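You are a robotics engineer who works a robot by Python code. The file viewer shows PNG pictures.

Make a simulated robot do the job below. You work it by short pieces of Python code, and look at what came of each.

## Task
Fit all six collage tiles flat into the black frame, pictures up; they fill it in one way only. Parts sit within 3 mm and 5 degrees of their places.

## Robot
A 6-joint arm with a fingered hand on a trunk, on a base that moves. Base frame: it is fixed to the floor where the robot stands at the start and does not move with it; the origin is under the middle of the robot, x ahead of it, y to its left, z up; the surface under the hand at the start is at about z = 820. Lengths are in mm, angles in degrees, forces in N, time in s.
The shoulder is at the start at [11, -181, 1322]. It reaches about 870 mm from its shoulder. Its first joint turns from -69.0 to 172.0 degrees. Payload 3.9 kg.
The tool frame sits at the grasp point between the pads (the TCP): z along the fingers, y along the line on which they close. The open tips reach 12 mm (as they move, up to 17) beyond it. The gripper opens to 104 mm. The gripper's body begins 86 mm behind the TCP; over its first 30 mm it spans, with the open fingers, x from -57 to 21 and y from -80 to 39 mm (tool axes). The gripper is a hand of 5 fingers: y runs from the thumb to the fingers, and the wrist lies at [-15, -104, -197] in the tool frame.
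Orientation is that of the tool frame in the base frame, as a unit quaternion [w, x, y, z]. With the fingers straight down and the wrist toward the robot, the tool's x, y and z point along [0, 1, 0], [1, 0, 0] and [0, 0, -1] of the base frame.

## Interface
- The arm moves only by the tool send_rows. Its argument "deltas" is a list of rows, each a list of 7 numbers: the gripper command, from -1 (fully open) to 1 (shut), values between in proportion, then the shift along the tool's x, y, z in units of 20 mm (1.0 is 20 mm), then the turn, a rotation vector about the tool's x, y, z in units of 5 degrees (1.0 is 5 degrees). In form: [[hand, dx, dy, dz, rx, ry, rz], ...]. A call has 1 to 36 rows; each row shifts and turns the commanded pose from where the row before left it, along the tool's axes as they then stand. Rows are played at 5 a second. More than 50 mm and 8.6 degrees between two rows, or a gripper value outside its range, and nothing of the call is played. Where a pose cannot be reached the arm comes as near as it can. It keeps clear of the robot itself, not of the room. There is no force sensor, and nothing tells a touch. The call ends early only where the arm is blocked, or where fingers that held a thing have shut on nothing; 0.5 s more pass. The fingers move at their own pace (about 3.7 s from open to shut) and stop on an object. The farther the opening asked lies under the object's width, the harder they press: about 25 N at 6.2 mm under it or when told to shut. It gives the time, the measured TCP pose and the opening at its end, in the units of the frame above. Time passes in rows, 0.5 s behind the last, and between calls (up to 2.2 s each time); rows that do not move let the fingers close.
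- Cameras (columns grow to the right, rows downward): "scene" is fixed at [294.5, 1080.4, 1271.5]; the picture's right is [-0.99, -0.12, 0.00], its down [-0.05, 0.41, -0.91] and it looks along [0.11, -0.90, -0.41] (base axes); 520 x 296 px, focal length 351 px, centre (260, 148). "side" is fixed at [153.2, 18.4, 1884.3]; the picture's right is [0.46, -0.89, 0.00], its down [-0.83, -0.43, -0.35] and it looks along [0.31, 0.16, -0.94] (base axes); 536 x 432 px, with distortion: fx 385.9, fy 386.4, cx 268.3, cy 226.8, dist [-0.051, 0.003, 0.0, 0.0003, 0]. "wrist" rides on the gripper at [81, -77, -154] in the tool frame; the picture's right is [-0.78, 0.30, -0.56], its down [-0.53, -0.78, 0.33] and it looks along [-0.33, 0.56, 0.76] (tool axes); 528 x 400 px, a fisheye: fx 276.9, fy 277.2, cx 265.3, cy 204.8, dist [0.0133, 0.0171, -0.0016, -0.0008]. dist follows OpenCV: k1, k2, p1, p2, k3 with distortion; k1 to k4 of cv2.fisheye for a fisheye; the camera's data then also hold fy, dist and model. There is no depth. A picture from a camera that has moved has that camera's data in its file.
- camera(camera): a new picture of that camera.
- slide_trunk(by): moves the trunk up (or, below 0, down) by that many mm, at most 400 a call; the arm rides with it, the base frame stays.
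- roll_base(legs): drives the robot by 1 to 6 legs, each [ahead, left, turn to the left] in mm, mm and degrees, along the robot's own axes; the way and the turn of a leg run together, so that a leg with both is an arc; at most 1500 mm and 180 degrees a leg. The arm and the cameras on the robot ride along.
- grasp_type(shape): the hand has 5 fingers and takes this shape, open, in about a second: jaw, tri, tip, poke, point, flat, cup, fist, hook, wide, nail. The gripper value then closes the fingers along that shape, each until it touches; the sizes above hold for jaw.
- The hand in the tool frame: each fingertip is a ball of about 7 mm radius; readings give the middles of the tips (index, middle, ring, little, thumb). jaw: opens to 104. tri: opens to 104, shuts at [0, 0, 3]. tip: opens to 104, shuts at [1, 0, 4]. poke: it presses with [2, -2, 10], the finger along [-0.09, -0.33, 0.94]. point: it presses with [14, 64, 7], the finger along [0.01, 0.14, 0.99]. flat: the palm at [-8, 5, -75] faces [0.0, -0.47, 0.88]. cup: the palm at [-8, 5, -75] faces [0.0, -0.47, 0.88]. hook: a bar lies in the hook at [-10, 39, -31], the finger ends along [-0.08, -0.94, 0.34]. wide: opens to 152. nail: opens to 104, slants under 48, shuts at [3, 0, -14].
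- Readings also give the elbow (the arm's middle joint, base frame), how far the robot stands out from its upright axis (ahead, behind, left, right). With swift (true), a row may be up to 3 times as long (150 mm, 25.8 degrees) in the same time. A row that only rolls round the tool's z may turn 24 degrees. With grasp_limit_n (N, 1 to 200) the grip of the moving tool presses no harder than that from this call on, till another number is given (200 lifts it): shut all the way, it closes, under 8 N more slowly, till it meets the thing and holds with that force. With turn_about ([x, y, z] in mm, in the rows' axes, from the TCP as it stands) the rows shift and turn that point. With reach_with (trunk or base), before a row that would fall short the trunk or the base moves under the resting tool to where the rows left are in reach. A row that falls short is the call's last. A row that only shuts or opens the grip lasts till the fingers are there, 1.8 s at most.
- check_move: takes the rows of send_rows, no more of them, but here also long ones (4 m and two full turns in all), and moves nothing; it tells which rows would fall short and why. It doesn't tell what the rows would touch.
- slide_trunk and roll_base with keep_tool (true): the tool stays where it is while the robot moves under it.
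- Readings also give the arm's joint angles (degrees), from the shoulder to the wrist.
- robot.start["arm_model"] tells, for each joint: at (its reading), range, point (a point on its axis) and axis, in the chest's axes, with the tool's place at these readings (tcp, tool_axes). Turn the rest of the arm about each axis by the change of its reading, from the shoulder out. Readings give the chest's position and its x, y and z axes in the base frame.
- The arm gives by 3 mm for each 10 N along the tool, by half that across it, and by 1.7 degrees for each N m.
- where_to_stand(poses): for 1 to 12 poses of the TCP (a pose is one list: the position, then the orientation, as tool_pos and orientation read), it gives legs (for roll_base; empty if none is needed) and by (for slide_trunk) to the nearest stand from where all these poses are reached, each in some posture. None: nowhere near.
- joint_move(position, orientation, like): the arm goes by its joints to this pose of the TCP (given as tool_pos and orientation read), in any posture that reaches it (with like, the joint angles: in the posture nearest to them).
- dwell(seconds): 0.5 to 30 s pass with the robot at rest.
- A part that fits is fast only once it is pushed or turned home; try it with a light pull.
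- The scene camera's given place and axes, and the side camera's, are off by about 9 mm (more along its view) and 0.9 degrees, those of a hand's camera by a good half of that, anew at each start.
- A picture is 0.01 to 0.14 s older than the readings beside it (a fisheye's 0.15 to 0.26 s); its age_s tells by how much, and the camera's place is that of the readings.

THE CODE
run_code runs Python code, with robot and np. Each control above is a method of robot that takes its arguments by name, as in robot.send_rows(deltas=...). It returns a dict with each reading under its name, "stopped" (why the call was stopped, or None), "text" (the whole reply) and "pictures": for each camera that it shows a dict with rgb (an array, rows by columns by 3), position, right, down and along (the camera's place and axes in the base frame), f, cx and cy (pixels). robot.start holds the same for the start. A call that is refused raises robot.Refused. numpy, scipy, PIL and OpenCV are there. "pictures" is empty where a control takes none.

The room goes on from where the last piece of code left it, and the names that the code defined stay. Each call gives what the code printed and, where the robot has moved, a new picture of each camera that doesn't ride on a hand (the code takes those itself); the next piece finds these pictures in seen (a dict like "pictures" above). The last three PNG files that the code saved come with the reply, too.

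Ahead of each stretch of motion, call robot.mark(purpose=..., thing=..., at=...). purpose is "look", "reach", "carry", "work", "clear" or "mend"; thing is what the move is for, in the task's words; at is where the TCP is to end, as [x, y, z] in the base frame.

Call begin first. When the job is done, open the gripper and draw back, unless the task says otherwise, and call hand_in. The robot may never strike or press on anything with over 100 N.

Request:
begin()

```text
The code runs in /workdir/runs/start0.
clock: 0.0
tool_pos: [481.4, -309.6, 1065.0]
orientation: [-0.001, 0.707, 0.707, 0.0]
gripper_width: 103.8
shape: jaw
fingertips: [[6.5, 57.9, 2.5], [-11.2, 58.4, 4.7], [-28.2, 59.0, -0.4], [-43.5, 57.4, -19.4], [-0.2, -58.6, 1.8]]
joint angles: [21.6, 22.5, 0.0, 119.9, 22.0, -102.2, 11.2]
elbow: [146.9, -306.4, 1047.4]
trunk travel left (down, up): [-424.0, 33.0]
robot x, y, heading: [-4.3, -3.1, 0.1]
stands out: [557.0, 284.0, 284.0, 377.0]
chest position: [-27.2, -4.0, 1321.1]
chest axes: [[1.0, 0.0, -0.0044], [0.0, 1.0, 0.0028], [0.0044, -0.0028, 1.0]]
at 0 s; pictures: scene, side
```

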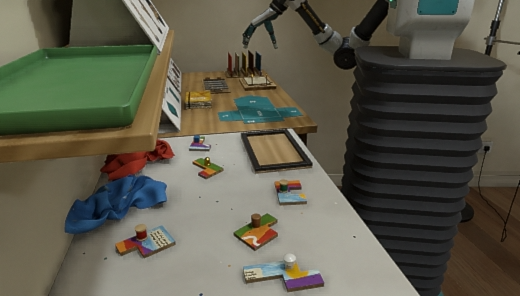

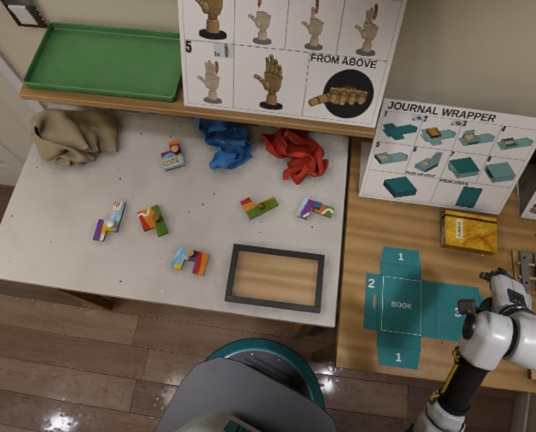

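```python
import numpy as np, cv2
from PIL import Image
s=robot.start
for k,v in s.items():
    if k!='pictures': print(k,':',v)
for k,p in s['pictures'].items():
    print(k,{a:b for a,b in p.items() if a!='rgb'},p['rgb'].shape)
def up(rgb,name,box=None,k=3):
    if box: rgb=rgb[box[1]:box[3],box[0]:box[2]]
    Image.fromarray(cv2.resize(rgb,None,fx=k,fy=k,interpolation=cv2.INTER_CUBIC)).save(name)
up(s['pictures']['side']['rgb'],'a.png',(70,120,360,330),5)
up(s['pictures']['scene']['rgb'],'b.png',(90,110,350,296),5)
w=robot.camera(camera='wrist')
print(w['text'])
up(w['pictures']['wrist']['rgb'],'c.png',None,2)
```

```text
stopped : None
text : clock: 0.0
tool_pos: [481.4, -309.6, 1065.0]
orientation: [-0.001, 0.707, 0.707, 0.0]
gripper_width: 103.8
shape: jaw
fingertips: [[6.5, 57.9, 2.5], [-11.2, 58.4, 4.7], [-28.2, 59.0, -0.4], [-43.5, 57.4, -19.4], [-0.2, -58.6, 1.8]]
joint angles: [21.6, 22.5, 0.0, 119.9, 22.0, -102.2, 11.2]
elbow: [146.9, -306.4, 1047.4]
trunk travel left (down, up): [-424.0, 33.0]
robot x, y, heading: [-4.3, -3.1, 0.1]
stands out: [557.0, 284.0, 284.0, 377.0]
chest position: [-27.2, -4.0, 1321.1]
chest axes: [[1.0, 0.0, -0.0044], [0.0, 1.0, 0.0028], [0.0044, -0.0028, 1.0]]
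clock : 0.0
tool_pos : [481.4, -309.6, 1065.0]
orientation : [-0.001, 0.707, 0.707, 0.0]
gripper_width : 103.8
shape : jaw
fingertips : [[6.5, 57.9, 2.5], [-11.2, 58.4, 4.7], [-28.2, 59.0, -0.4], [-43.5, 57.4, -19.4], [-0.2, -58.6, 1.8]]
joint angles : [21.6, 22.5, 0.0, 119.9, 22.0, -102.2, 11.2]
elbow : [146.9, -306.4, 1047.4]
trunk travel left (down, up) : [-424.0, 33.0]
robot x, y, heading : [-4.3, -3.1, 0.1]
stands out : [557.0, 284.0, 284.0, 377.0]
chest position : [-27.2, -4.0, 1321.1]
chest axes : [[1.0, 0.0, -0.0044], [0.0, 1.0, 0.0028], [0.0044, -0.0028, 1.0]]
arm_model : {'at': [21.6, 22.46, 0.0, 119.94, 22.05, -102.19, 11.19], 'range': [[-66.0, 170.0], [-23.0, 147.0], [0.0, 0.0], [2.0, 144.0], [-164.0, 164.0], [-115.0, 115.0], [-172.0, 172.0]], 'point': [[39.0, -107.9, 1.4], [39.0, -177.6, 1.6], [72.9, -215.8, -83.6], [179.6, -304.8, -271.3], [263.9, -296.1, -215.5], [404.3, -316.9, -53.9], [437.6, -317.1, -97.7]], 'axis': [[0.0, -1.0, 0.0028], [-0.9295, -0.001, -0.3688], [0.0, 0.0, 0.0], [-0.1409, -0.9231, 0.3577], [0.6353, 0.1928, 0.7478], [0.1544, -0.9805, 0.1216], [0.6054, -0.0034, -0.7959]], 'slides': [False, False, False, False, False, False, False], 'tcp': [509.7, -302.7, -250.7], 'tool_axes': [[0.0, 1.0, -0.0042], [1.0, 0.0, 0.0045], [0.0045, -0.0042, -1.0]]}
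scene {'position': array([ 294.5, 1080.4, 1271.5]), 'right': array([-0.9922, -0.1246,  0.    ]), 'down': array([-0.0515,  0.4102, -0.9105]), 'along': array([ 0.1135, -0.9034, -0.4135]), 'f': 351.3, 'cx': 260.0, 'cy': 148.0, 'age_s': 0.018} (296, 520, 3)
wrist {'position': array([ 403.3, -228.7, 1219.6]), 'right': array([ 0.2965, -0.7775,  0.5547]), 'down': array([-0.7773, -0.5339, -0.3327]), 'along': array([ 0.5548, -0.3325, -0.7626]), 'f': 276.9, 'cx': 265.3, 'cy': 204.8, 'fy': 277.2, 'dist': array([ 0.0133,  0.0171, -0.0016, -0.0008]), 'model': 'fisheye', 'age_s': 0.196} (400, 528, 3)
side {'position': array([ 153.2,   18.4, 1884.3]), 'right': array([ 0.4575, -0.8892,  0.    ]), 'down': array([-0.8332, -0.4287, -0.3494]), 'along': array([ 0.3107,  0.1598, -0.937 ]), 'f': 385.9, 'cx': 268.3, 'cy': 226.8, 'fy': 386.4, 'dist': array([-0.051 ,  0.003 ,  0.    ,  0.0003,  0.    ]), 'model': 'radial', 'age_s': 0.019} (432, 536, 3)
taken
at 0 s; pictures: a.png, b.png, c.png
```

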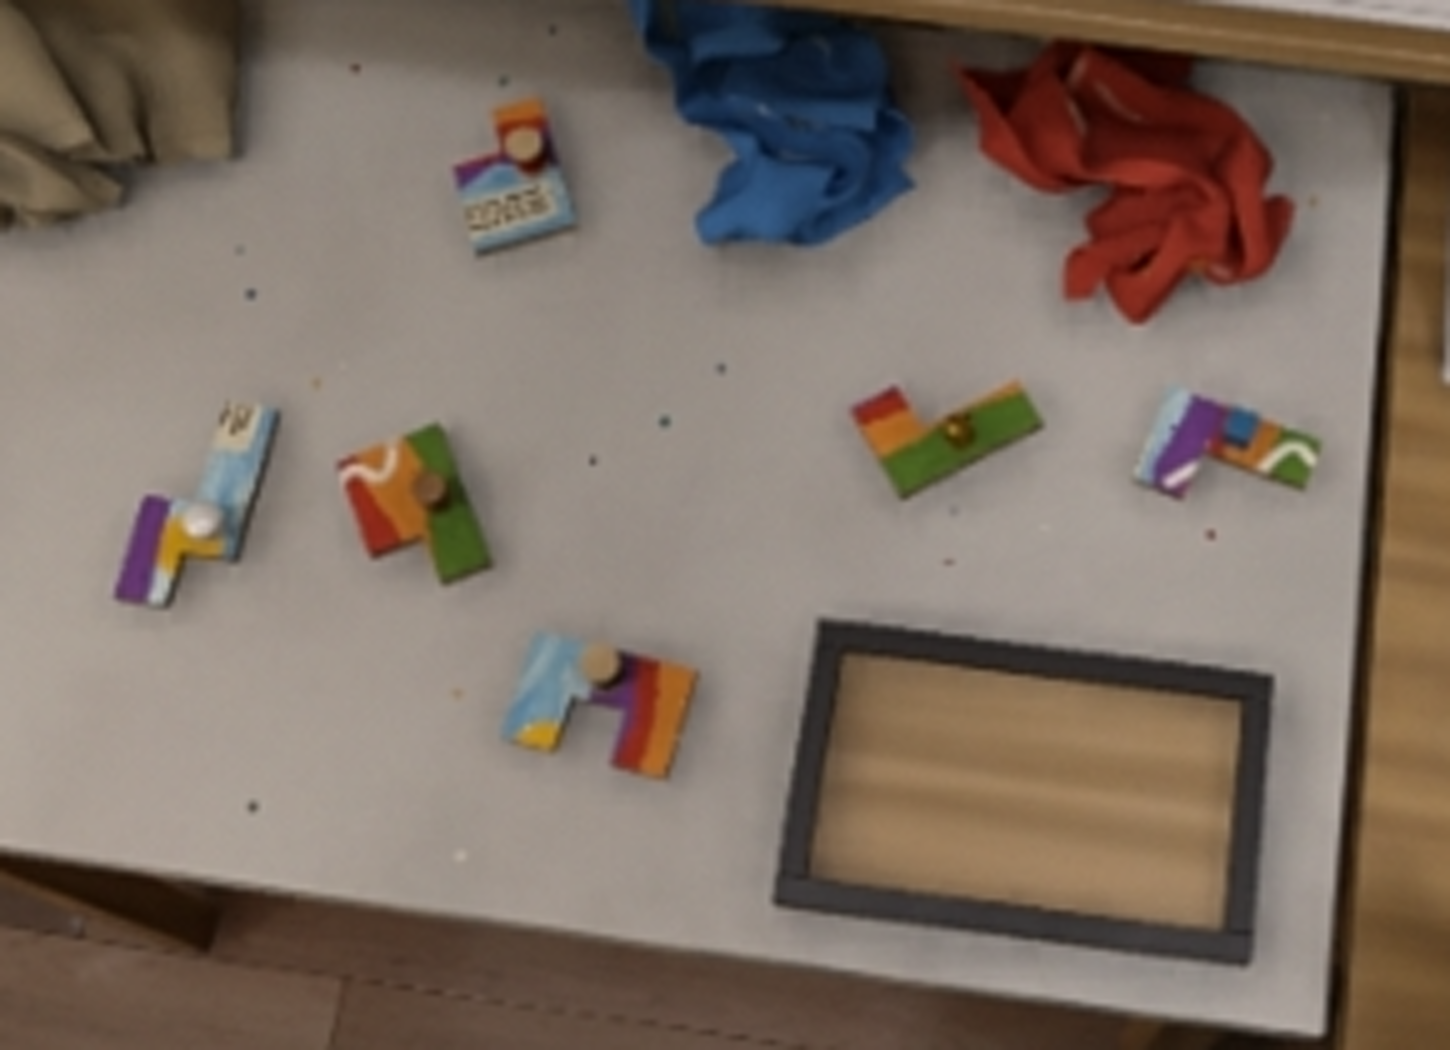

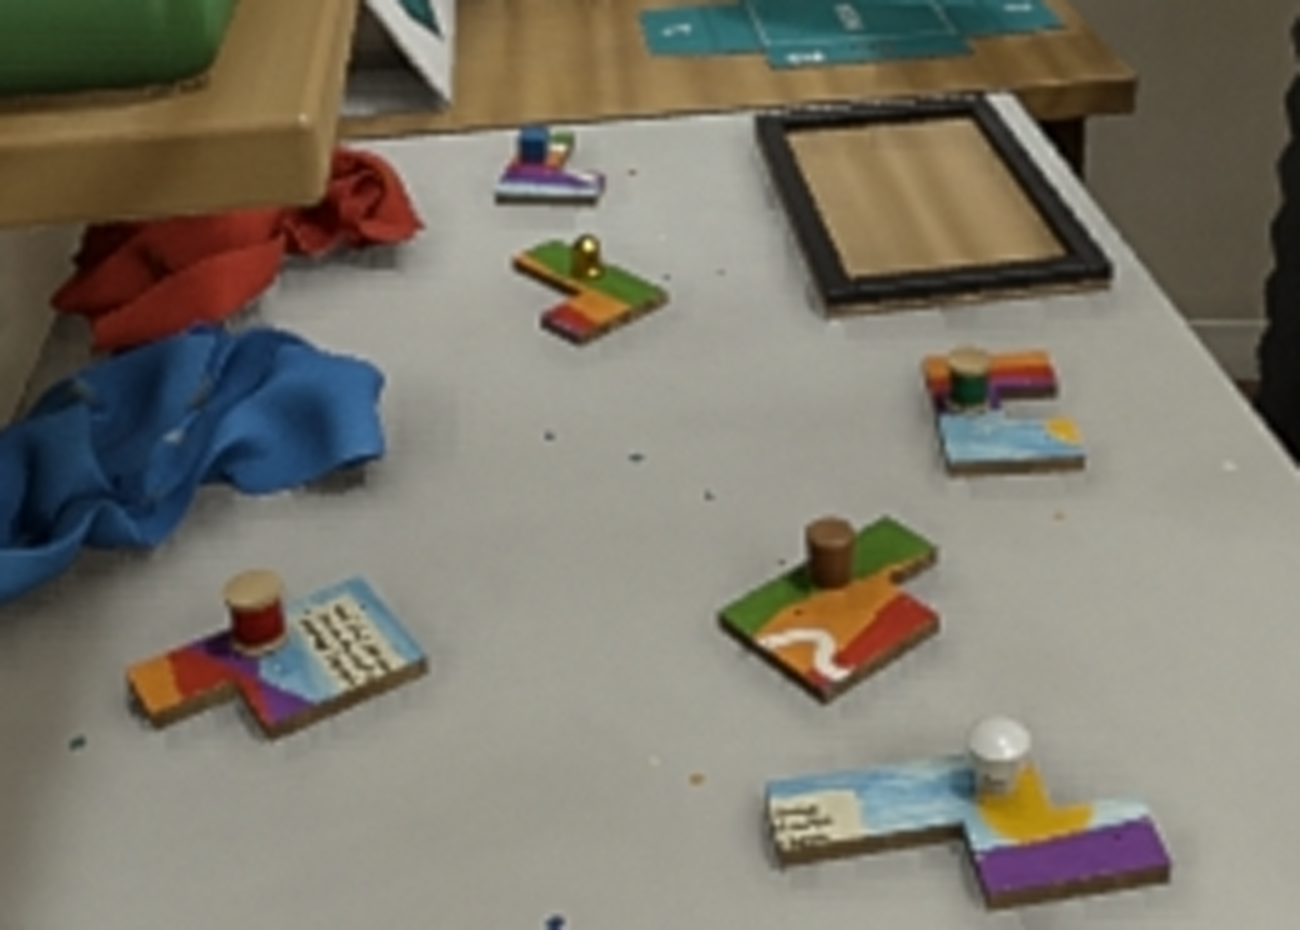

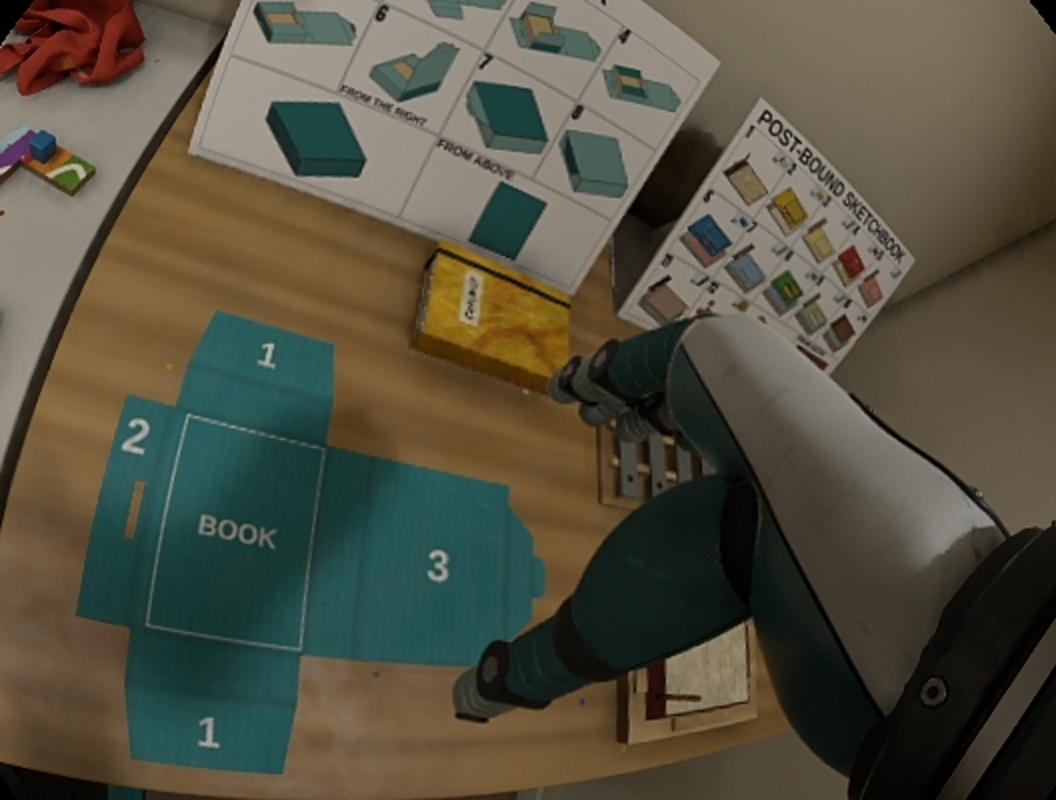

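```python
from scipy.spatial.transform import Rotation as Rot
from scipy.optimize import least_squares
def camR(c): 
    R=np.array([c['right'],c['down'],c['along']],float)
    u,_,vt=np.linalg.svd(R); return u@vt
def proj(c,P):
    P=np.asarray(P,float); X=(P-np.asarray(c['position']))@camR(c).T
    fx=c['f'];fy=c.get('fy',fx); m=c.get('model')
    if m=='fisheye':
        r=np.hypot(X[...,0],X[...,1]); th=np.arctan2(r,X[...,2]); k=c['dist']
        td=th*(1+k[0]*th**2+k[1]*th**4+k[2]*th**6+k[3]*th**8)
        x=X[...,0]/np.maximum(r,1e-9)*td; y=X[...,1]/np.maximum(r,1e-9)*td
    else:
        x=X[...,0]/X[...,2]; y=X[...,1]/X[...,2]
        if m=='radial':
            k1,k2,p1,p2,k3=c['dist']; r2=x*x+y*y; g=1+k1*r2+k2*r2**2+k3*r2**3
            x,y=x*g+2*p1*x*y+p2*(r2+2*x*x), y*g+p1*(r2+2*y*y)+2*p2*x*y
    return np.stack([fx*x+c['cx'],fy*y+c['cy']],-1)
def ray(c,uv):
    uv=np.asarray(uv,float); fx=c['f'];fy=c.get('fy',fx); m=c.get('model')
    xd=(uv[...,0]-c['cx'])/fx; yd=(uv[...,1]-c['cy'])/fy
    if m=='fisheye':
        td=np.hypot(xd,yd); th=td.copy(); k=c['dist']
        for i in range(30): th=td/(1+k[0]*th**2+k[1]*th**4+k[2]*th**6+k[3]*th**8)
        s_=np.sin(th)/np.maximum(td,1e-9); d=np.stack([xd*s_,yd*s_,np.cos(th)],-1)
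    else:
        x,y=xd.copy(),yd.copy()
        if m=='radial':
            k1,k2,p1,p2,k3=c['dist']
            for i in range(30):
                r2=x*x+y*y; g=1+k1*r2+k2*r2**2+k3*r2**3
                x,y=(xd-2*p1*x*y-p2*(r2+2*x*x))/g,(yd-p1*(r2+2*y*y)-2*p2*x*y)/g
        d=np.stack([x,y,np.ones_like(x)],-1); d/=np.linalg.norm(d,axis=-1,keepdims=True)
    return d@camR(c)
def onz(c,uv,z):
    d=ray(c,uv); p=np.asarray(c['position'],float); t=(z-p[2])/d[...,2]; return p+d*t[...,None]
def tri(obs):
    A=np.zeros((3,3));b=np.zeros(3)
    for c,uv in obs:
        d=ray(c,uv); M=np.eye(3)-np.outer(d,d); A+=M; b+=M@c['position']
    P=np.linalg.solve(A,b); return P,[np.round(proj(c,P)-uv,2) for c,uv in obs]
def ortho(c,x0,x1,y0,y1,z,k=2,grid=50,name=None,rgb=None):
    # image: up = +x, left = +y
    xs=x1-(np.arange(int((x1-x0)*k)))/k; ys=y1-(np.arange(int((y1-y0)*k)))/k
    X,Y=np.meshgrid(xs,ys,indexing='ij'); uv=proj(c,np.stack([X,Y,np.full_like(X,z)],-1)).astype(np.float32)
    im=cv2.remap(c['rgb'] if rgb is None else rgb,uv[...,0],uv[...,1],cv2.INTER_CUBIC)
    if grid:
        im=im.copy()
        for x in range(int(np.ceil(x0/grid))*grid,int(x1)+1,grid):
            r=int(round((x1-x)*k)); cv2.putText(im,str(x),(0,r),0,0.45,(255,255,0),1)
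            for y in range(int(np.ceil(y0/grid))*grid,int(y1)+1,grid):
                cc=int(round((y1-y)*k)); cv2.drawMarker(im,(cc,r),(0,255,255),cv2.MARKER_CROSS,7,1)
        for y in range(int(np.ceil(y0/grid))*grid,int(y1)+1,grid):
            cc=int(round((y1-y)*k)); cv2.putText(im,str(y),(cc,12),0,0.45,(255,255,0),1)
    if name: Image.fromarray(im).save(name)
    return im
S0=s['pictures']['side'];C0=s['pictures']['scene'];W0=w['pictures']['wrist']
def a2(u,v): return np.array([70+(u+.5)/5-.5,120+(v+.5)/5-.5])
def b2(u,v): return np.array([90+(u+.5)/5-.5,110+(v+.5)/5-.5])
prs=[((721,368),(549,436)),((664,421),(636,457)),((593,461),(709,495)),((457,693),(1059,516)),((461,855),(1230,465)),((317,383),(696,779)),((251,293),(555,922)),((504,80),(77,742)),((1210,534),(632,172)),((949,562),(721,271)),((819,620),(826,298)),((1273,676),(755,117))]
for a,b in prs:
    P,e=tri([(S0,a2(*a)),(C0,b2(*b))]); print(P.round(1),e)
ortho(S0,150,900,-150,800,820,1.4,name='a.png')
```

```text
[525.2 396.1 823.8] [array([-0.07,  0.18]), array([-0.23, -0.08])]
[479.6 409.  823.9] [array([-0.01,  0.03]), array([-0.03, -0.01])]
[439.2 434.1 822.9] [array([ 0.14, -0.3 ]), array([0.43, 0.12])]
[282.1 429.1 821.6] [array([ 0.49, -0.71]), array([1.09, 0.21])]
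[204.2 376.7 820.6] [array([ 0.57, -0.74]), array([1.1 , 0.15])]
[406.9 610.8 824.7] [array([ 0.35, -0.68]), array([1.27, 0.34])]
[438.1 681.4 827.1] [array([ 0.28, -0.61]), array([1.25, 0.35])]
[636.3 622.4 827.6] [array([-0.1 ,  0.45]), array([-0.8 , -0.28])]
[562.   86.6 823.4] [array([-0.26,  0.69]), array([-0.65, -0.24])]
[478.2 215.1 822.7] [array([-0.1 ,  0.23]), array([-0.25, -0.08])]
[410.6 262.8 834.6] [array([ 0.08, -0.16]), array([0.18, 0.05])]
[495.1  18.  836.9] [array([-0.35,  0.84]), array([-0.74, -0.24])]
at 0 s; pictures: a.png
```

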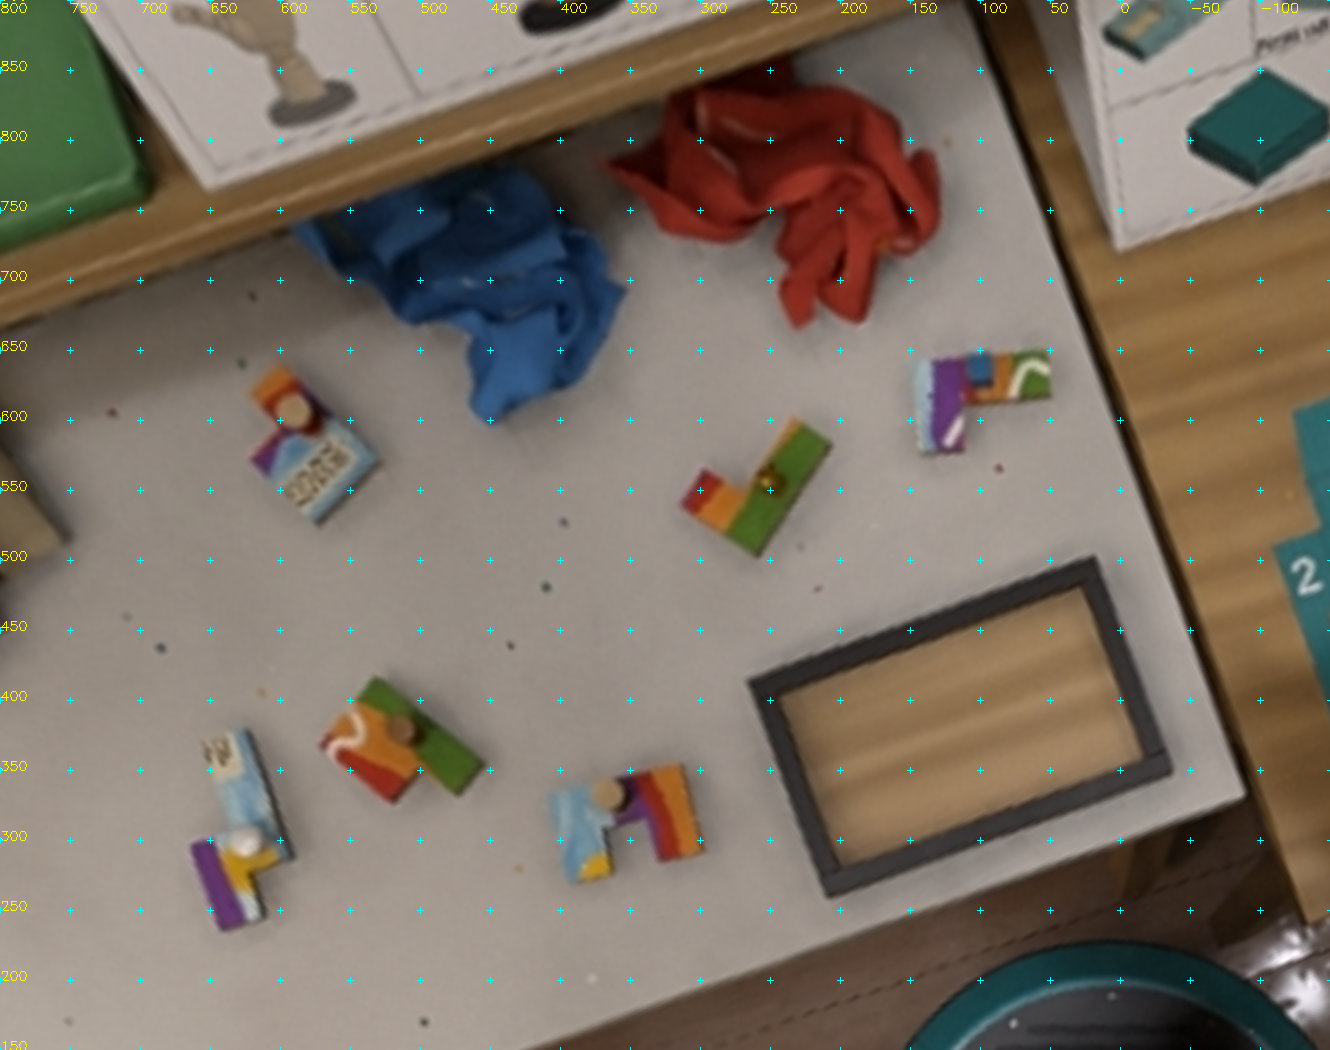

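```python
up(S0['rgb'],'a.png',None,3)
up(C0['rgb'],'b.png',None,3)
kn={'A':((524,145),(254,587)),'B':((200,520),(999,742)),'C':((601,662),(968,360)),'D':((1241,423),(533,133)),'E':((429,489),(829,532)),'F':((958,428),(586,246))}
for k,(a,b) in kn.items():
    P,e=tri([(S0,a2(*a)),(C0,b2(*b))]); print(k,P.round(1),e)
ims=[]
for k,(a,b) in kn.items():
    P,e=tri([(S0,a2(*a)),(C0,b2(*b))])
    ims.append(np.vstack([ortho(c,int(P[0])-85,int(P[0])+85,int(P[1])-70,int(P[1])+70,832,2,grid=0) for c in (S0,C0)]))
Image.fromarray(np.hstack(ims)).save('c.png')
```

```text
A [588.3 567.9 859.6] [array([-0.06,  0.22]), array([-0.35, -0.13])]
B [298.9 607.7 850.4] [array([ 0.86, -1.22]), array([2.45, 0.52])]
C [329.1 354.3 854.7] [array([ 0.22, -0.37]), array([0.49, 0.11])]
D [621.4  97.7 851.9] [array([-0.28,  0.85]), array([-0.78, -0.32])]
E [374.3 498.  853.3] [array([ 0.46, -0.84]), array([1.33, 0.34])]
F [546.5 244.3 848.4] [array([-0.07,  0.19]), array([-0.21, -0.08])]
at 0 s; pictures: a.png, b.png, c.png
```

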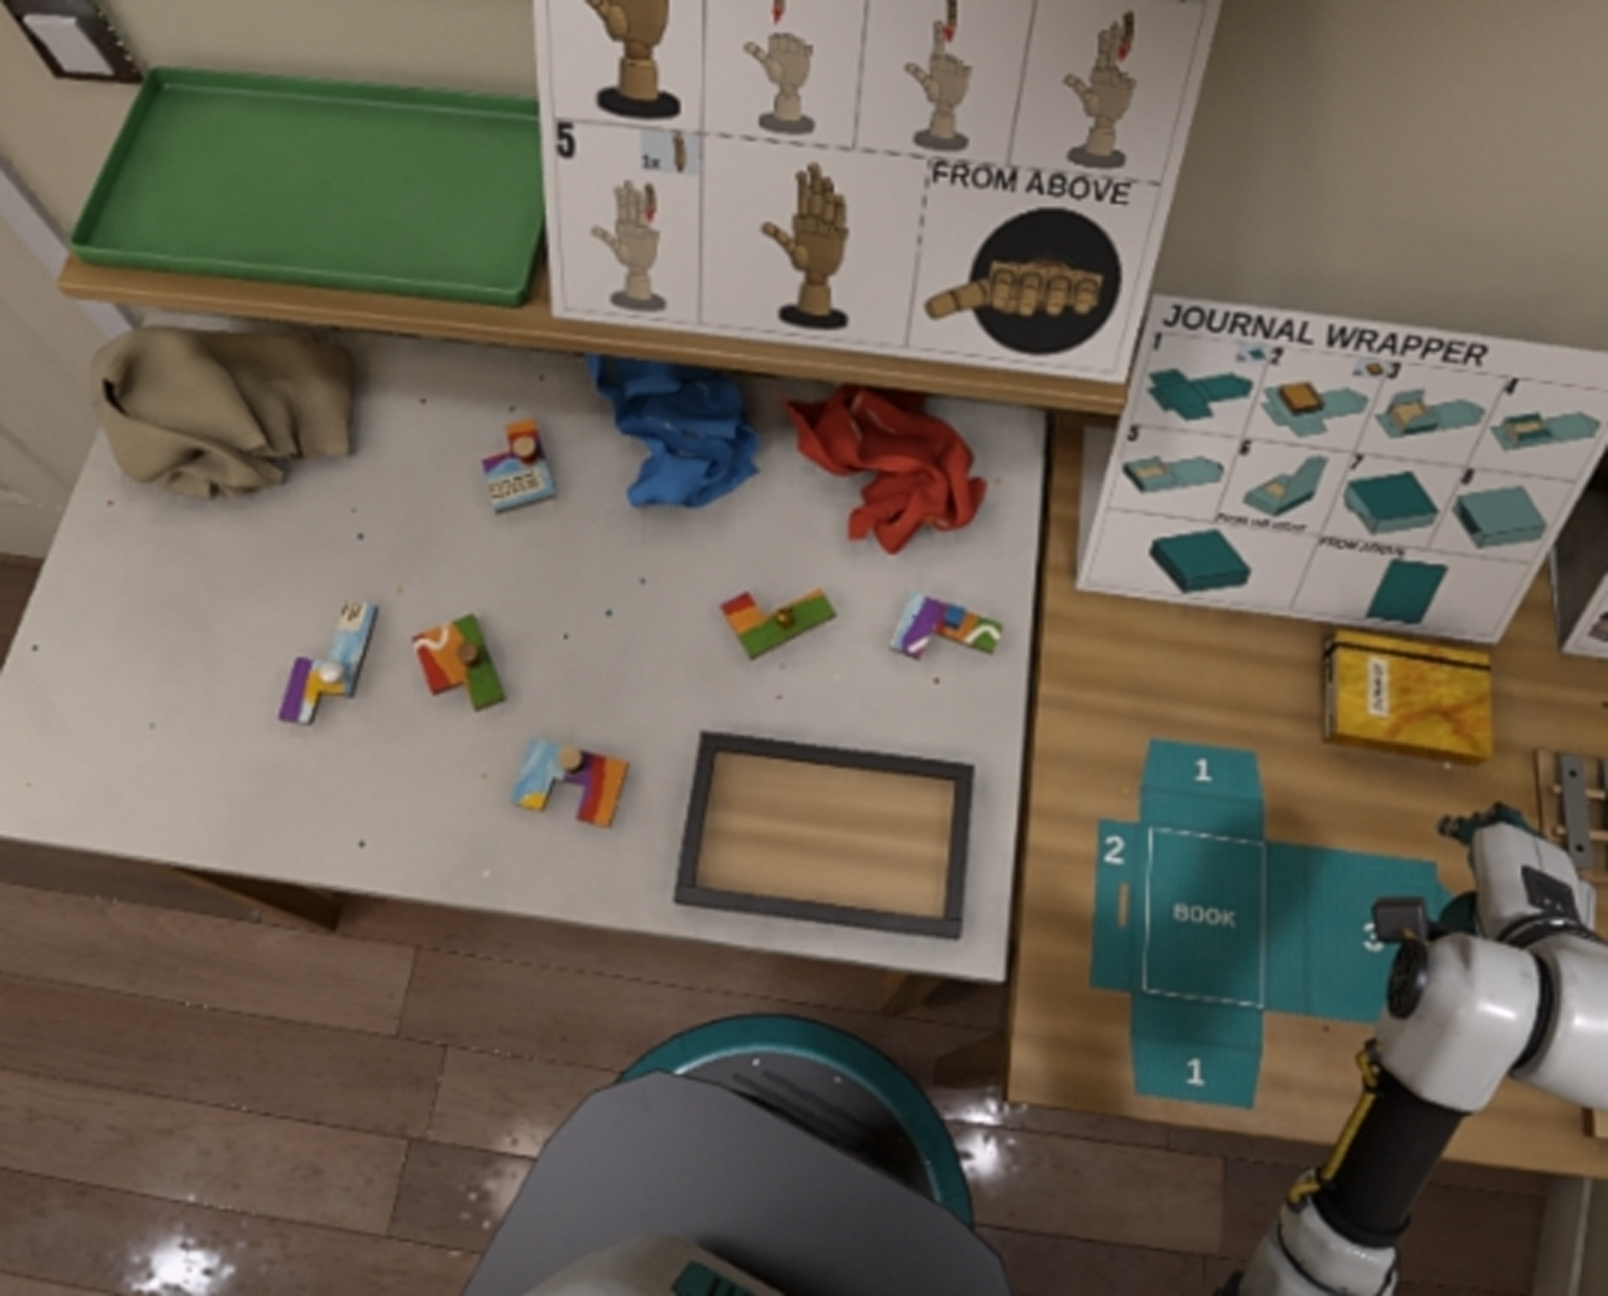

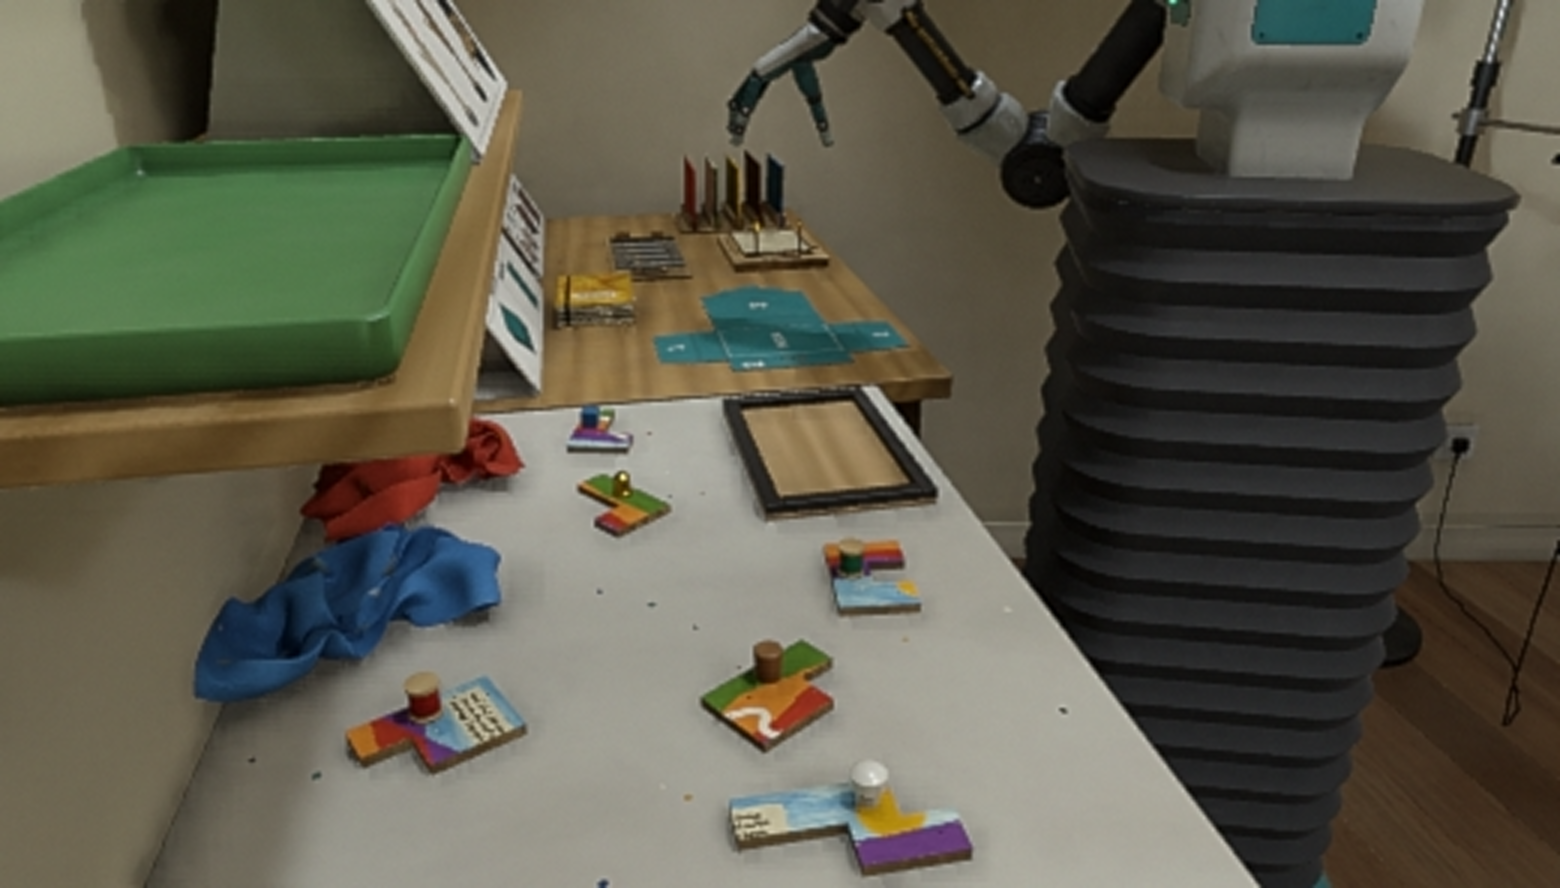

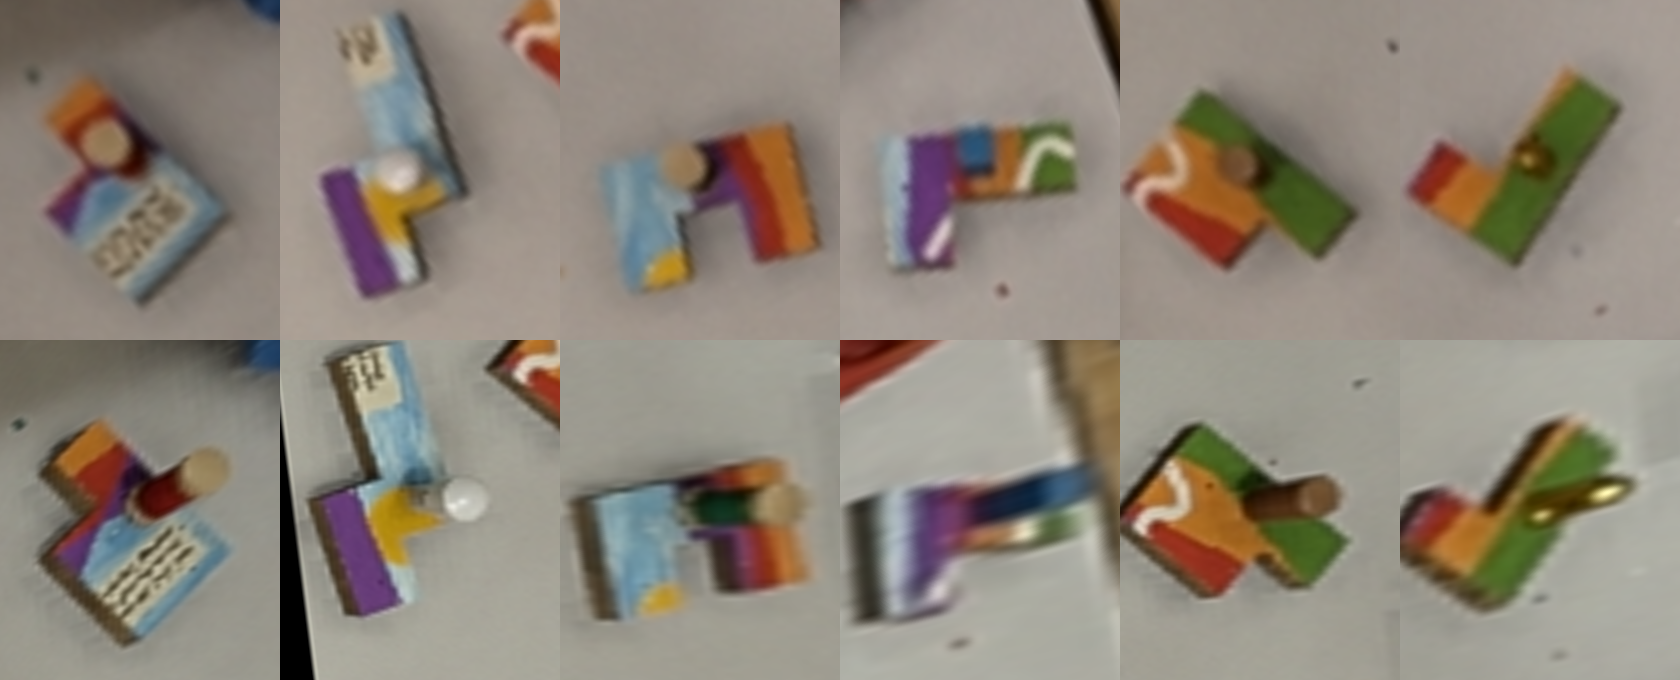

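```python
def t3(u,v): return np.array([(u+.5)/3-.5,(v+.5)/3-.5])
TH=np.radians(19.4); U=np.array([np.cos(TH),np.sin(TH),0]); V=np.array([-np.sin(TH),np.cos(TH),0])
def uvz(P): return np.array([P@U,P@V,P[2]]).round(1)
for n,a,b in [('shelfL',(60,283),(463,398)),('shelfLb',(68,296),(465,448)),('shelfR',(1127,388),(521,90)),('tabcorner',(1003,979),(876,386)),('woodcorner',(1008,1101),(950,378)),('poster',(553,315),(478,157)),('journal',(1077,586),(538,390))]:
    P,e=tri([(S0,t3(*a)),(C0,t3(*b))]); print(n,P.round(1),uvz(P),e)
for n,a in [('legL',(333,930)),('legR',(882,1010)),('legR2',(908,1014)),('legW',(935,1083))]:
    P=onz(S0,t3(*a),0); print(n,P.round(),uvz(P))
for a in [(0,838),(500,905),(1003,979)]:
    P=onz(S0,t3(*a),821); print('edge',P.round(),uvz(P))
for a in [(655,1073),(720,1088),(960,1218),(575,1108),(468,1290),(1005,1270)]:
    P=onz(S0,t3(*a),1090); print('trunk',P.round(),uvz(P))
for a in [(770,1015),(620,1078),(965,1190)]:
    P=onz(S0,t3(*a),250); print('base',P.round(),uvz(P))

am=s['arm_model']; AT=np.array(am['at']); RG=np.array(am['range']); PT=np.array(am['point']); AX=np.array(am['axis'])
TCP0=np.array(am['tcp']); TA0=np.array(am['tool_axes']).T
def rodr(ax,a):
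    ax=ax/np.linalg.norm(ax); K=np.array([[0,-ax[2],ax[1]],[ax[2],0,-ax[0]],[-ax[1],ax[0],0]]); return np.eye(3)+np.sin(a)*K+(1-np.cos(a))*K@K
def fk(q):
    R=np.eye(3);t=np.zeros(3);pts=[]
    for i in range(7):
        pts.append(R@PT[i]+t)
        if i==2: continue
        Ri=rodr(AX[i],np.radians(q[i]-AT[i])); ti=PT[i]-Ri@PT[i]
        t=R@ti+t; R=R@Ri
    return R@TCP0+t,R@TA0,np.array(pts)
def Rz(a): return Rot.from_euler('z',a,degrees=True).as_matrix()
RD=np.array([[0,1,0],[1,0,0],[0,0,-1.]]).T
def Ryaw(y): return Rz(y)@RD
IDX=[0,1,3,4,5,6]
def ik(p,R,chest,head,q0):
    Rc=Rz(head); pl=Rc.T@(p-chest); Rl=Rc.T@R
    def f(x):
        q=np.zeros(7);q[IDX]=x; pp,RR,_=fk(q)
        return np.r_[pp-pl,200*Rot.from_matrix(RR@Rl.T).as_rotvec()]
    r=least_squares(f,np.clip(np.array(q0)[IDX],RG[IDX,0]+.1,RG[IDX,1]-.1),bounds=(RG[IDX,0],RG[IDX,1]),max_nfev=40)
    q=np.zeros(7);q[IDX]=r.x; return q,np.linalg.norm(r.fun),(fk(q)[2]@Rc.T+chest)
print(fk(AT))
print(np.linalg.norm(PT[3]-PT[1]),np.linalg.norm(PT[5]-PT[3]))
```

```text
shelfL [ 419.6  817.7 1161.5] [ 667.4  631.9 1161.5] [array([-0.09,  0.8 ]), array([-2.07, -0.99])]
shelfLb [ 419.   820.1 1146.6] [ 667.6  634.3 1146.6] [array([-0.05,  0.37]), array([-0.98, -0.44])]
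shelfR [ 691.9   33.6 1166.6] [ 663.8 -198.1 1166.6] [array([-1.01,  4.56]), array([-2.96, -2.06])]
tabcorner [330.7 -88.  820.3] [ 282.7 -192.8  820.3] [array([-0.47,  0.9 ]), array([-0.75, -0.17])]
woodcorner [ 240.4 -135.2  816.3] [ 181.9 -207.4  816.3] [array([-0.03,  0.06]), array([-0.05, -0.01])]
poster [ 564.2  445.2 1166. ] [ 680.   232.6 1166. ] [array([-0.1 ,  1.04]), array([-1.13, -0.72])]
journal [713.    2.1 832.6] [ 673.2 -234.8  832.6] [array([-0.36,  1.17]), array([-1.  , -0.45])]
legL [ 43. 826.   0.] [315.4 765.    0. ]
legR [342. -20.   0.] [ 315.8 -132.     0. ]
legR2 [355. -59.   0.] [ 315.2 -173.3    0. ]
legW [ 280. -141.    0.] [ 217.6 -226.     0. ]
edge [ 11. 813. 821.] [280.  763.3 821. ]
edge [182. 350. 821.] [288.1 269.2 821. ]
edge [333. -88. 821.] [ 285.2 -193.8  821. ]
trunk [ 129.  117. 1090.] [ 160.    67.4 1090. ]
trunk [ 140.   75. 1090.] [ 156.7   23.8 1090. ]
trunk [ 140.  -98. 1090.] [  99.8 -138.6 1090. ]
trunk [  86.  152. 1090.] [ 131.2  115.1 1090. ]
trunk [ -39.  156. 1090.] [  15.6  160.2 1090. ]
trunk [ 126. -135. 1090.] [  73.5 -169.4 1090. ]
base [241. 119. 250.] [266.5  31.9 250. ]
base [ 75. 259. 250.] [157.  219.8 250. ]
base [ 160. -212.  250.] [  80.8 -253.   250. ]
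(array([ 509.7, -302.7, -250.7]), array([[ 0.    ,  1.    ,  0.0045],
       [ 1.    ,  0.    , -0.0042],
       [-0.0042,  0.0045, -1.    ]]), array([[  39. , -107.9,    1.4],
       [  39. , -177.6,    1.6],
       [  72.9, -215.8,  -83.6],
       [ 179.6, -304.8, -271.3],
       [ 263.9, -296.1, -215.5],
       [ 404.3, -316.9,  -53.9],
       [ 437.6, -317.1,  -97.7]]))
332.29897682659214 312.8885744158773
at 0 s; pictures: none, as the robot has not moved
```

```python
AXn=np.array([a/np.linalg.norm(a) if np.linalg.norm(a)>0 else a for a in AX])
def fkv(Q):
    n=len(Q);R=np.tile(np.eye(3),(n,1,1));t=np.zeros((n,3));pts=[];axs=[]
    for i in range(7):
        pts.append(R@PT[i]+t);axs.append(R@AXn[i])
        if i==2: continue
        Ri=Rot.from_rotvec(np.radians(Q[:,i]-AT[i])[:,None]*AXn[i]).as_matrix(); ti=PT[i]-Ri@PT[i]
        t=np.einsum('nij,nj->ni',R,ti)+t; R=R@Ri
    return R@TCP0+t,R@TA0,np.stack(pts,1),np.stack(axs,1)
def ikv(pl,Rl,Q,it=25):
    Q=Q.copy()
    for _ in range(it):
        p,R,pts,axs=fkv(Q)
        e=np.c_[pl-p,200*Rot.from_matrix(Rl@R.transpose(0,2,1)).as_rotvec()]
        J=np.concatenate([np.cross(axs,p[:,None]-pts),200*axs],2).transpose(0,2,1)
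        d=np.linalg.solve(J.transpose(0,2,1)@J+100*np.eye(7),(J.transpose(0,2,1)@e[...,None]))[...,0]
        d=np.degrees(d); d/=np.maximum(1,np.abs(d).max(1,keepdims=True)/15)
        Q=np.clip(Q+d,RG[:,0],RG[:,1])
    p,R,pts,axs=fkv(Q)
    e=np.c_[pl-p,200*Rot.from_matrix(Rl@R.transpose(0,2,1)).as_rotvec()]
    return Q,np.linalg.norm(e,axis=1),pts
KN={'A':(588,568),'B':(299,608),'C':(329,354),'D':(621,98),'E':(374,498),'F':(546,244)}
FC=np.array([377,114,0.])
lay={'A':(1.5,.5),'B':(.9,4.4),'C':(1.3,6.5),'D':(2.4,3.5),'E':(3.2,1.6),'F':(3.4,5.4)}
PL={k:(FC+U*(2-r)*32-V*(c-3.5)*32)[:2] for k,(r,c) in lay.items()}
names=list(KN)+[k+'p' for k in PL]; PP=np.array([list(v)+[845] for v in list(KN.values())+list(PL.values())],float)
def yawranges(bu,bv,head,dz,verbose=True):
    b=U*bu+V*bv; chest=b+Rz(head)@np.array([-23,-1,1321+dz]); Rc=Rz(head)
    pl=(PP-chest)@Rc; n=len(pl); res={}
    az=np.degrees(np.arctan2(pl[:,1]+178,pl[:,0]-39))
    for sg in (1,-1):
        Q=np.tile(AT,(n,1))
        for dy in range(0,181,10):
            y=sg*dy
            Rl=np.array([Rc.T@Ryaw(y+head)]*n)
            Q,e,pts=ikv(pl,Rl,Q,30 if dy==0 else 8)
            res[y+head]=(e<1)&(pts[:,3,2]+chest[2]>930)
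    ys=sorted(res)
    if verbose:
        print('stand',bu,bv,head,dz,'yaw from',ys[0])
        for i,nm in enumerate(names): print('%3s'%nm,''.join(('#' if res[y][i] else '.')+('|' if y%90==80 else '') for y in ys))
    return res
for st in [(-5,400,20,0),(-5,400,20,-100),(-5,300,40,-60),(-5,500,0,-60),(-5,200,60,-60)]:
    yawranges(*st)
```

```text
stand -5 400 20 0 yaw from -160
  A .......|.........|.........|.........|...
  B .......|.........|.........|...###...|...
  C ......#|#########|#########|#####....|...
  D .......|.........|.........|.........|...
  E .......|.........|...######|######...|...
  F .......|..#######|#######..|.........|...
 Ap .....##|#########|#########|#####....|...
 Bp .######|#########|#########|####.....|...
 Cp ..#####|#########|#########|#........|...
 Dp .....##|#########|#########|#####....|...
 Ep ......#|#########|#########|#####....|...
 Fp .....##|#########|#########|#####....|...
stand -5 400 20 -100 yaw from -160
  A .......|.........|.........|.........|...
  B .......|.........|.........|.........|...
  C .......|.........|.........|.........|...
  D .......|....#####|###......|.........|...
  E .......|.........|.....####|####.....|...
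  F .......|#########|#########|.........|...
 Ap .......|.........|..#######|####.....|...
 Bp .......|#########|#########|###......|...
 Cp ......#|#########|#########|###......|...
 Dp .......|.....####|#.....###|####.....|...
 Ep .......|........#|##......#|#####....|...
 Fp ...#...|######...|........#|####.....|...
stand -5 300 40 -60 yaw from -140
  A .....|.........|..###....|.........|.....
  B .....|.........|.........|#########|#....
  C .....|..#######|#########|######...|.....
  D .....|#########|########.|.........|.....
  E .....|.####....|.########|#######..|.....
  F ..###|#########|#########|#####....|.....
 Ap .....|...######|####.....|.#######.|.....
 Bp .....|....###..|.........|..##.....|.....
 Cp .....|###......|.........|.........|.....
 Dp .....|...####..|.........|....#####|#....
 Ep .....|...######|#........|....#####|#....
 Fp .....|##.......|.........|.......##|#####
stand -5 500 0 -60 yaw from -180
  A .........|.........|.........|.........|.
  B .........|.........|.........|.........|.
  C ......#..|.........|#########|##.......|.
  D .........|.........|.........|.........|.
  E .........|.........|......###|###......|.
  F .........|.......##|#........|.........|.
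 Ap ...######|#########|#########|####.....|.
 Bp ........#|#########|######...|.........|.
 Cp .........|#########|####.....|.........|.
 Dp ....#####|#########|#########|#........|.
 Ep ......###|#########|#########|##.......|.
 Fp .....####|#########|########.|.........|.
stand -5 200 60 -60 yaw from -120
  A ...|.........|#########|.........|.......
  B ...|...###...|....#####|#########|#......
  C ...|....#####|#########|#########|.......
  D ...|..##.....|.........|####.....|.......
  E ...|...######|#########|########.|.......
  F ...|...######|###.....#|#########|.......
 Ap ...|.....####|###......|.......##|###....
 Bp ...|.........|.........|.........|...####
 Cp ...|.........|.........|.........|.......
 Dp ...|....###..|.........|.........|.......
 Ep ...|.....####|##.......|.........|.######
 Fp ...|.........|.........|.........|.......
at 0 s; pictures: none, as the robot has not moved
```

```python
for st in [(-5,450,40,0),(-5,500,40,0),(-5,550,30,0),(-5,500,30,0),(-5,420,50,0),(-5,400,70,0),(-5,450,60,-50),(-5,600,20,-50),(-5,400,90,0),(-5,500,90,0)]:
    yawranges(*st)
```

```text
stand -5 450 40 0 yaw from -140
  A .....|.........|#####....|.........|.....
  B .....|#####....|#########|########.|.....
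  C .....|.########|#########|########.|.....
  D .....|.....#..#|.........|.........|.....
  E .....|#########|#########|#######..|.....
  F .....|#########|########.|.........|.....
 Ap .....|.........|........#|.........|.....
 Bp .....|.........|.......##|####.....|.....
 Cp .....|.........|.....####|.........|.....
 Dp .....|...#.....|........#|#########|#####
 Ep .....|.........|.........|.........|.....
 Fp .....|.........|.........|#########|#....
stand -5 500 40 0 yaw from -140
  A .....|.........|....#....|.........|.....
  B .....|#########|#########|#######..|.....
  C .....|.########|#########|########.|.....
  D .....|.........|.........|.........|.....
  E .....|#########|#########|#######..|.....
  F .....|#########|#######..|.........|.....
 Ap ....#|#######..|.........|.........|.....
 Bp .....|.........|.....####|.........|.....
 Cp .....|.........|...###...|.........|.....
 Dp .....|.........|........#|#########|#....
 Ep .....|.........|.........|.........|.....
 Fp #####|.........|.......##|#........|.....
stand -5 550 30 0 yaw from -150
  A ......|.........|.........|.........|....
  B .....#|#########|#########|#######..|....
  C ......|#########|#########|######...|....
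  D ......|.........|.........|.........|....
  E .#####|#########|#########|#########|....
  F ......|...######|####.....|.........|....
 Ap ...###|#########|#########|#########|....
 Bp ...###|#########|######...|.........|....
 Cp ......|.........|.........|.........|....
 Dp ......|.........|..#######|.........|....
 Ep ...###|#######..|.........|.........|....
 Fp ......|.........|..#####..|.........|....
stand -5 500 30 0 yaw from -150
  A ......|.........|.........|.........|....
  B ...###|#........|..#######|########.|..##
  C ......|#########|#########|######...|....
  D ......|.........|.........|.........|....
  E .#####|#########|#########|#########|#...
  F ......|..#######|######...|.........|....
 Ap .....#|#########|#########|######...|....
 Bp ..####|#########|#########|.........|....
 Cp ...###|#########|######...|.........|....
 Dp ......|.......##|...#.....|.........|....
 Ep ......|.........|......#..|.........|....
 Fp ######|#####....|.........|.........|....
stand -5 420 50 0 yaw from -130
  A ....|.......##|#######..|.........|......
  B ....|.########|#########|########.|......
  C ....|...######|#########|#........|......
  D ....|...######|###......|.........|......
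  E ....|.########|#########|########.|......
  F ..##|#########|#########|#........|......
 Ap ...#|######...|.........|...#.....|......
 Bp ....|.........|.........|#########|######
 Cp ###.|.........|........#|##.......|......
 Dp ....|.........|.........|...######|######
 Ep ....|.........|.........|.........|......
 Fp ....|.........|.........|...######|####..
stand -5 400 70 0 yaw from -110
  A ..|....#####|#########|#........|........
  B ..|....#####|#########|#########|#.......
  C ..|...######|.........|.........|........
  D ..|.........|.........|.........|........
  E ..|....#####|#########|##.......|........
  F ##|##.......|.........|##.......|........
 Ap ..|.........|.........|.........|........
 Bp ..|.........|.........|.........|........
 Cp ..|.........|.........|.........|.##.....
 Dp ..|.........|.........|.........|........
 Ep ..|.........|.........|.........|........
 Fp ..|.........|.........|.........|........
stand -5 450 60 -50 yaw from -120
  A ...|....#####|#########|#........|.......
  B ...|....#####|#########|########.|.......
  C ...|....##...|.........|.........|.######
  D ...|.........|..#......|.........|.......
  E ...|.........|..###....|.########|#......
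  F ...|.##......|........#|##.......|.......
 Ap ...|.........|.........|.........|.......
 Bp ...|.........|.........|....####.|.......
 Cp ...|.........|.........|.........|.......
 Dp ...|.........|.........|.........|.......
 Ep ...|.........|.........|.........|.......
 Fp ...|.........|.........|.........|.......
stand -5 600 20 -50 yaw from -160
  A .......|.........|.........|.........|...
  B ......#|#........|.########|####.....|...
  C ......#|#########|#########|####.....|...
  D .......|.........|.........|.........|...
  E ...####|#########|#########|######...|...
  F .......|.........|.........|.........|...
 Ap .######|#########|#########|##.......|...
 Bp ......#|#########|####.....|.........|...
 Cp .......|.........|.........|.........|...
 Dp ...####|#########|#######..|.........|...
 Ep .......|.........|..###....|.........|...
 Fp ....###|#########|#####....|.........|...
stand -5 400 90 0 yaw from -90
  A .........|.......##|##.......|.........|.
  B .........|.........|......###|#######..|.
  C .........|.........|.........|.........|.
  D .........|.........|.........|.........|.
  E .........|.........|.........|.........|.
  F .........|.........|.........|.........|.
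 Ap .........|.........|.........|.........|.
 Bp .........|.........|.........|.........|.
 Cp .........|.........|.........|.........|.
 Dp .........|.........|.........|.........|.
 Ep .........|.........|.........|.........|.
 Fp .........|.........|.........|.........|.
stand -5 500 90 0 yaw from -90
  A .........|........#|.........|.........|.
  B ....#####|#........|.........|.........|.
  C .........|.........|.........|.........|.
  D .........|.........|.........|.........|.
  E .........|.........|.........|.........|.
  F .........|.........|.........|.........|.
 Ap .........|.........|.........|.........|.
 Bp .........|.........|.........|.........|.
 Cp .........|.........|.........|.........|.
 Dp .........|.........|.........|.........|.
 Ep .........|.........|.........|.........|.
 Fp .........|.........|.........|.........|.
at 0 s; pictures: none, as the robot has not moved
```

```python
import time
from scipy.ndimage import map_coordinates
GA=np.arange(100,721,20.);GL=np.arange(-760,141,20.);GY=np.arange(-180,181,10.)
WOFF=np.array([-15,-104,-197.])
def reachmap(dz,ztcp=850):
    sh=(len(GA),len(GL),len(GY)); Qm=np.full(sh+(7,),np.nan)
    chest=np.array([-23,-1,1321+dz]); RY=np.array([Ryaw(y) for y in GY])
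    def solve(I,Q,it):
        Wp=np.c_[GA[I[:,0]],GL[I[:,1]],np.full(len(I),ztcp+197.)]; R=RY[I[:,2]]
        return ikv(Wp-R@WOFF-chest,R,Q,it)
    I=np.array([[18,24,18]]);Q,e,_=solve(I,AT[None],60); Qm[tuple(I.T)]=Q
    while len(I):
        N=np.concatenate([I+d for d in np.r_[np.eye(3,dtype=int),-np.eye(3,dtype=int)]]); Qs=np.tile(Qm[tuple(I.T)],(6,1))
        ok=((N>=0)&(N<sh)).all(1);N=N[ok];Qs=Qs[ok]; ok=np.isnan(Qm[tuple(N.T)][:,0]);N=N[ok];Qs=Qs[ok]
        if not len(N):break
        N,ix=np.unique(N,axis=0,return_index=True);Qs=Qs[ix]
        Q,e,pts=solve(N,Qs,7); ok=(e<.5)&(np.abs(Q-Qs).max(1)<30)
        I=N[ok];Qm[tuple(I.T)]=Q[ok]
    return Qm
t=time.time();MAP={dz:reachmap(dz) for dz in (0,-70)};print(time.time()-t)
for dz,Qm in MAP.items():
    print(dz,'count of yaws/4; cols left from',GL[-1],'to',GL[0])
    for i in range(len(GA)-1,-1,-1):
        n=(~np.isnan(Qm[i,::-1,:,0])).sum(1)
        print('%4d'%GA[i],''.join('.' if a==0 else str(a//4) for a in n))
```

```text
2.060020923614502
0 count of yaws/4; cols left from 140.0 to -760.0
 720 ..............................................
 700 ..............................................
 680 ..............................................
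 660 ..............................................
 640 ..............................................
 620 ..............................................
 600 ..............................................
 580 .........248888777788853......................
 560 .......88877777777777777784...................
 540 ......13777666666666667777775.................
 520 .......136666666666666666667775...............
 500 ........2366666666666666666677774.............
 480 .........2666666666666666666667778............
 460 .........136666555555666666666677772..........
 440 ..........236655555555566666666677773.........
 420 ...........255555555555666666666677773........
 400 ...........2355555555556666666676777773.......
 380 ............255555555566666666667777777.......
 360 ............2355555555666666667777777777......
 340 ............12555555555666666677777777775.....
 320 .............25555555556666677777778888872....
 300 .............13555555566666677788888888888....
 280 ..............25555555666677778888888888884...
 260 ..............25555556666777888888888888888...
 240 ..............135555566677788888888888888884..
 220 ..............025556666777888887777888888887..
 200 ...............25556666778886675...158888888..
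 180 ...............25656667788843........04888884.
 160 ...............2566666778853...........288887.
 140 ...............136666678853.............28887.
 120 ................3666677864...............4887.
 100 ................365557884................06772
-70 count of yaws/4; cols left from 140.0 to -760.0
 720 ..............................................
 700 ..............................................
 680 ..............................................
 660 ..............................................
 640 ..............................................
 620 ............243575432.........................
 600 ........477666666666677731....................
 580 ......2566666666666666666674..................
 560 .......256666666655566666666771...............
 540 ........265555555555555666666667..............
 520 .........2555555555555555666666673............
 500 .........12555555555555555666666667...........
 480 ..........245555555555555555666666671.........
 460 ...........255555555555555555666666673........
 440 ...........1355444455555555555666666673.......
 420 ............2554444455555555666666666772......
 400 ............1254444455555555566666666677......
 380 .............2544444555555566666666666677.....
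 360 .............13444445555555666666666767774....
 340 .............024444455555566666677777777772...
 320 ..............14444445556666677777888777777...
 300 ..............124444555566677788888888887774..
 280 ..............02444555566677862....058888877..
 260 ...............1444555666773..........2888874.
 240 ...............124455566742.............58887.
 220 ...............12444446742...............38880
 200 ................243333342.................3885
 180 ................23333234...................487
 160 ................1222223.....................87
 140 ................1222223.....................37
 120 ................1222220......................7
 100 .................21111.......................4
at 0 s; pictures: none, as the robot has not moved
```

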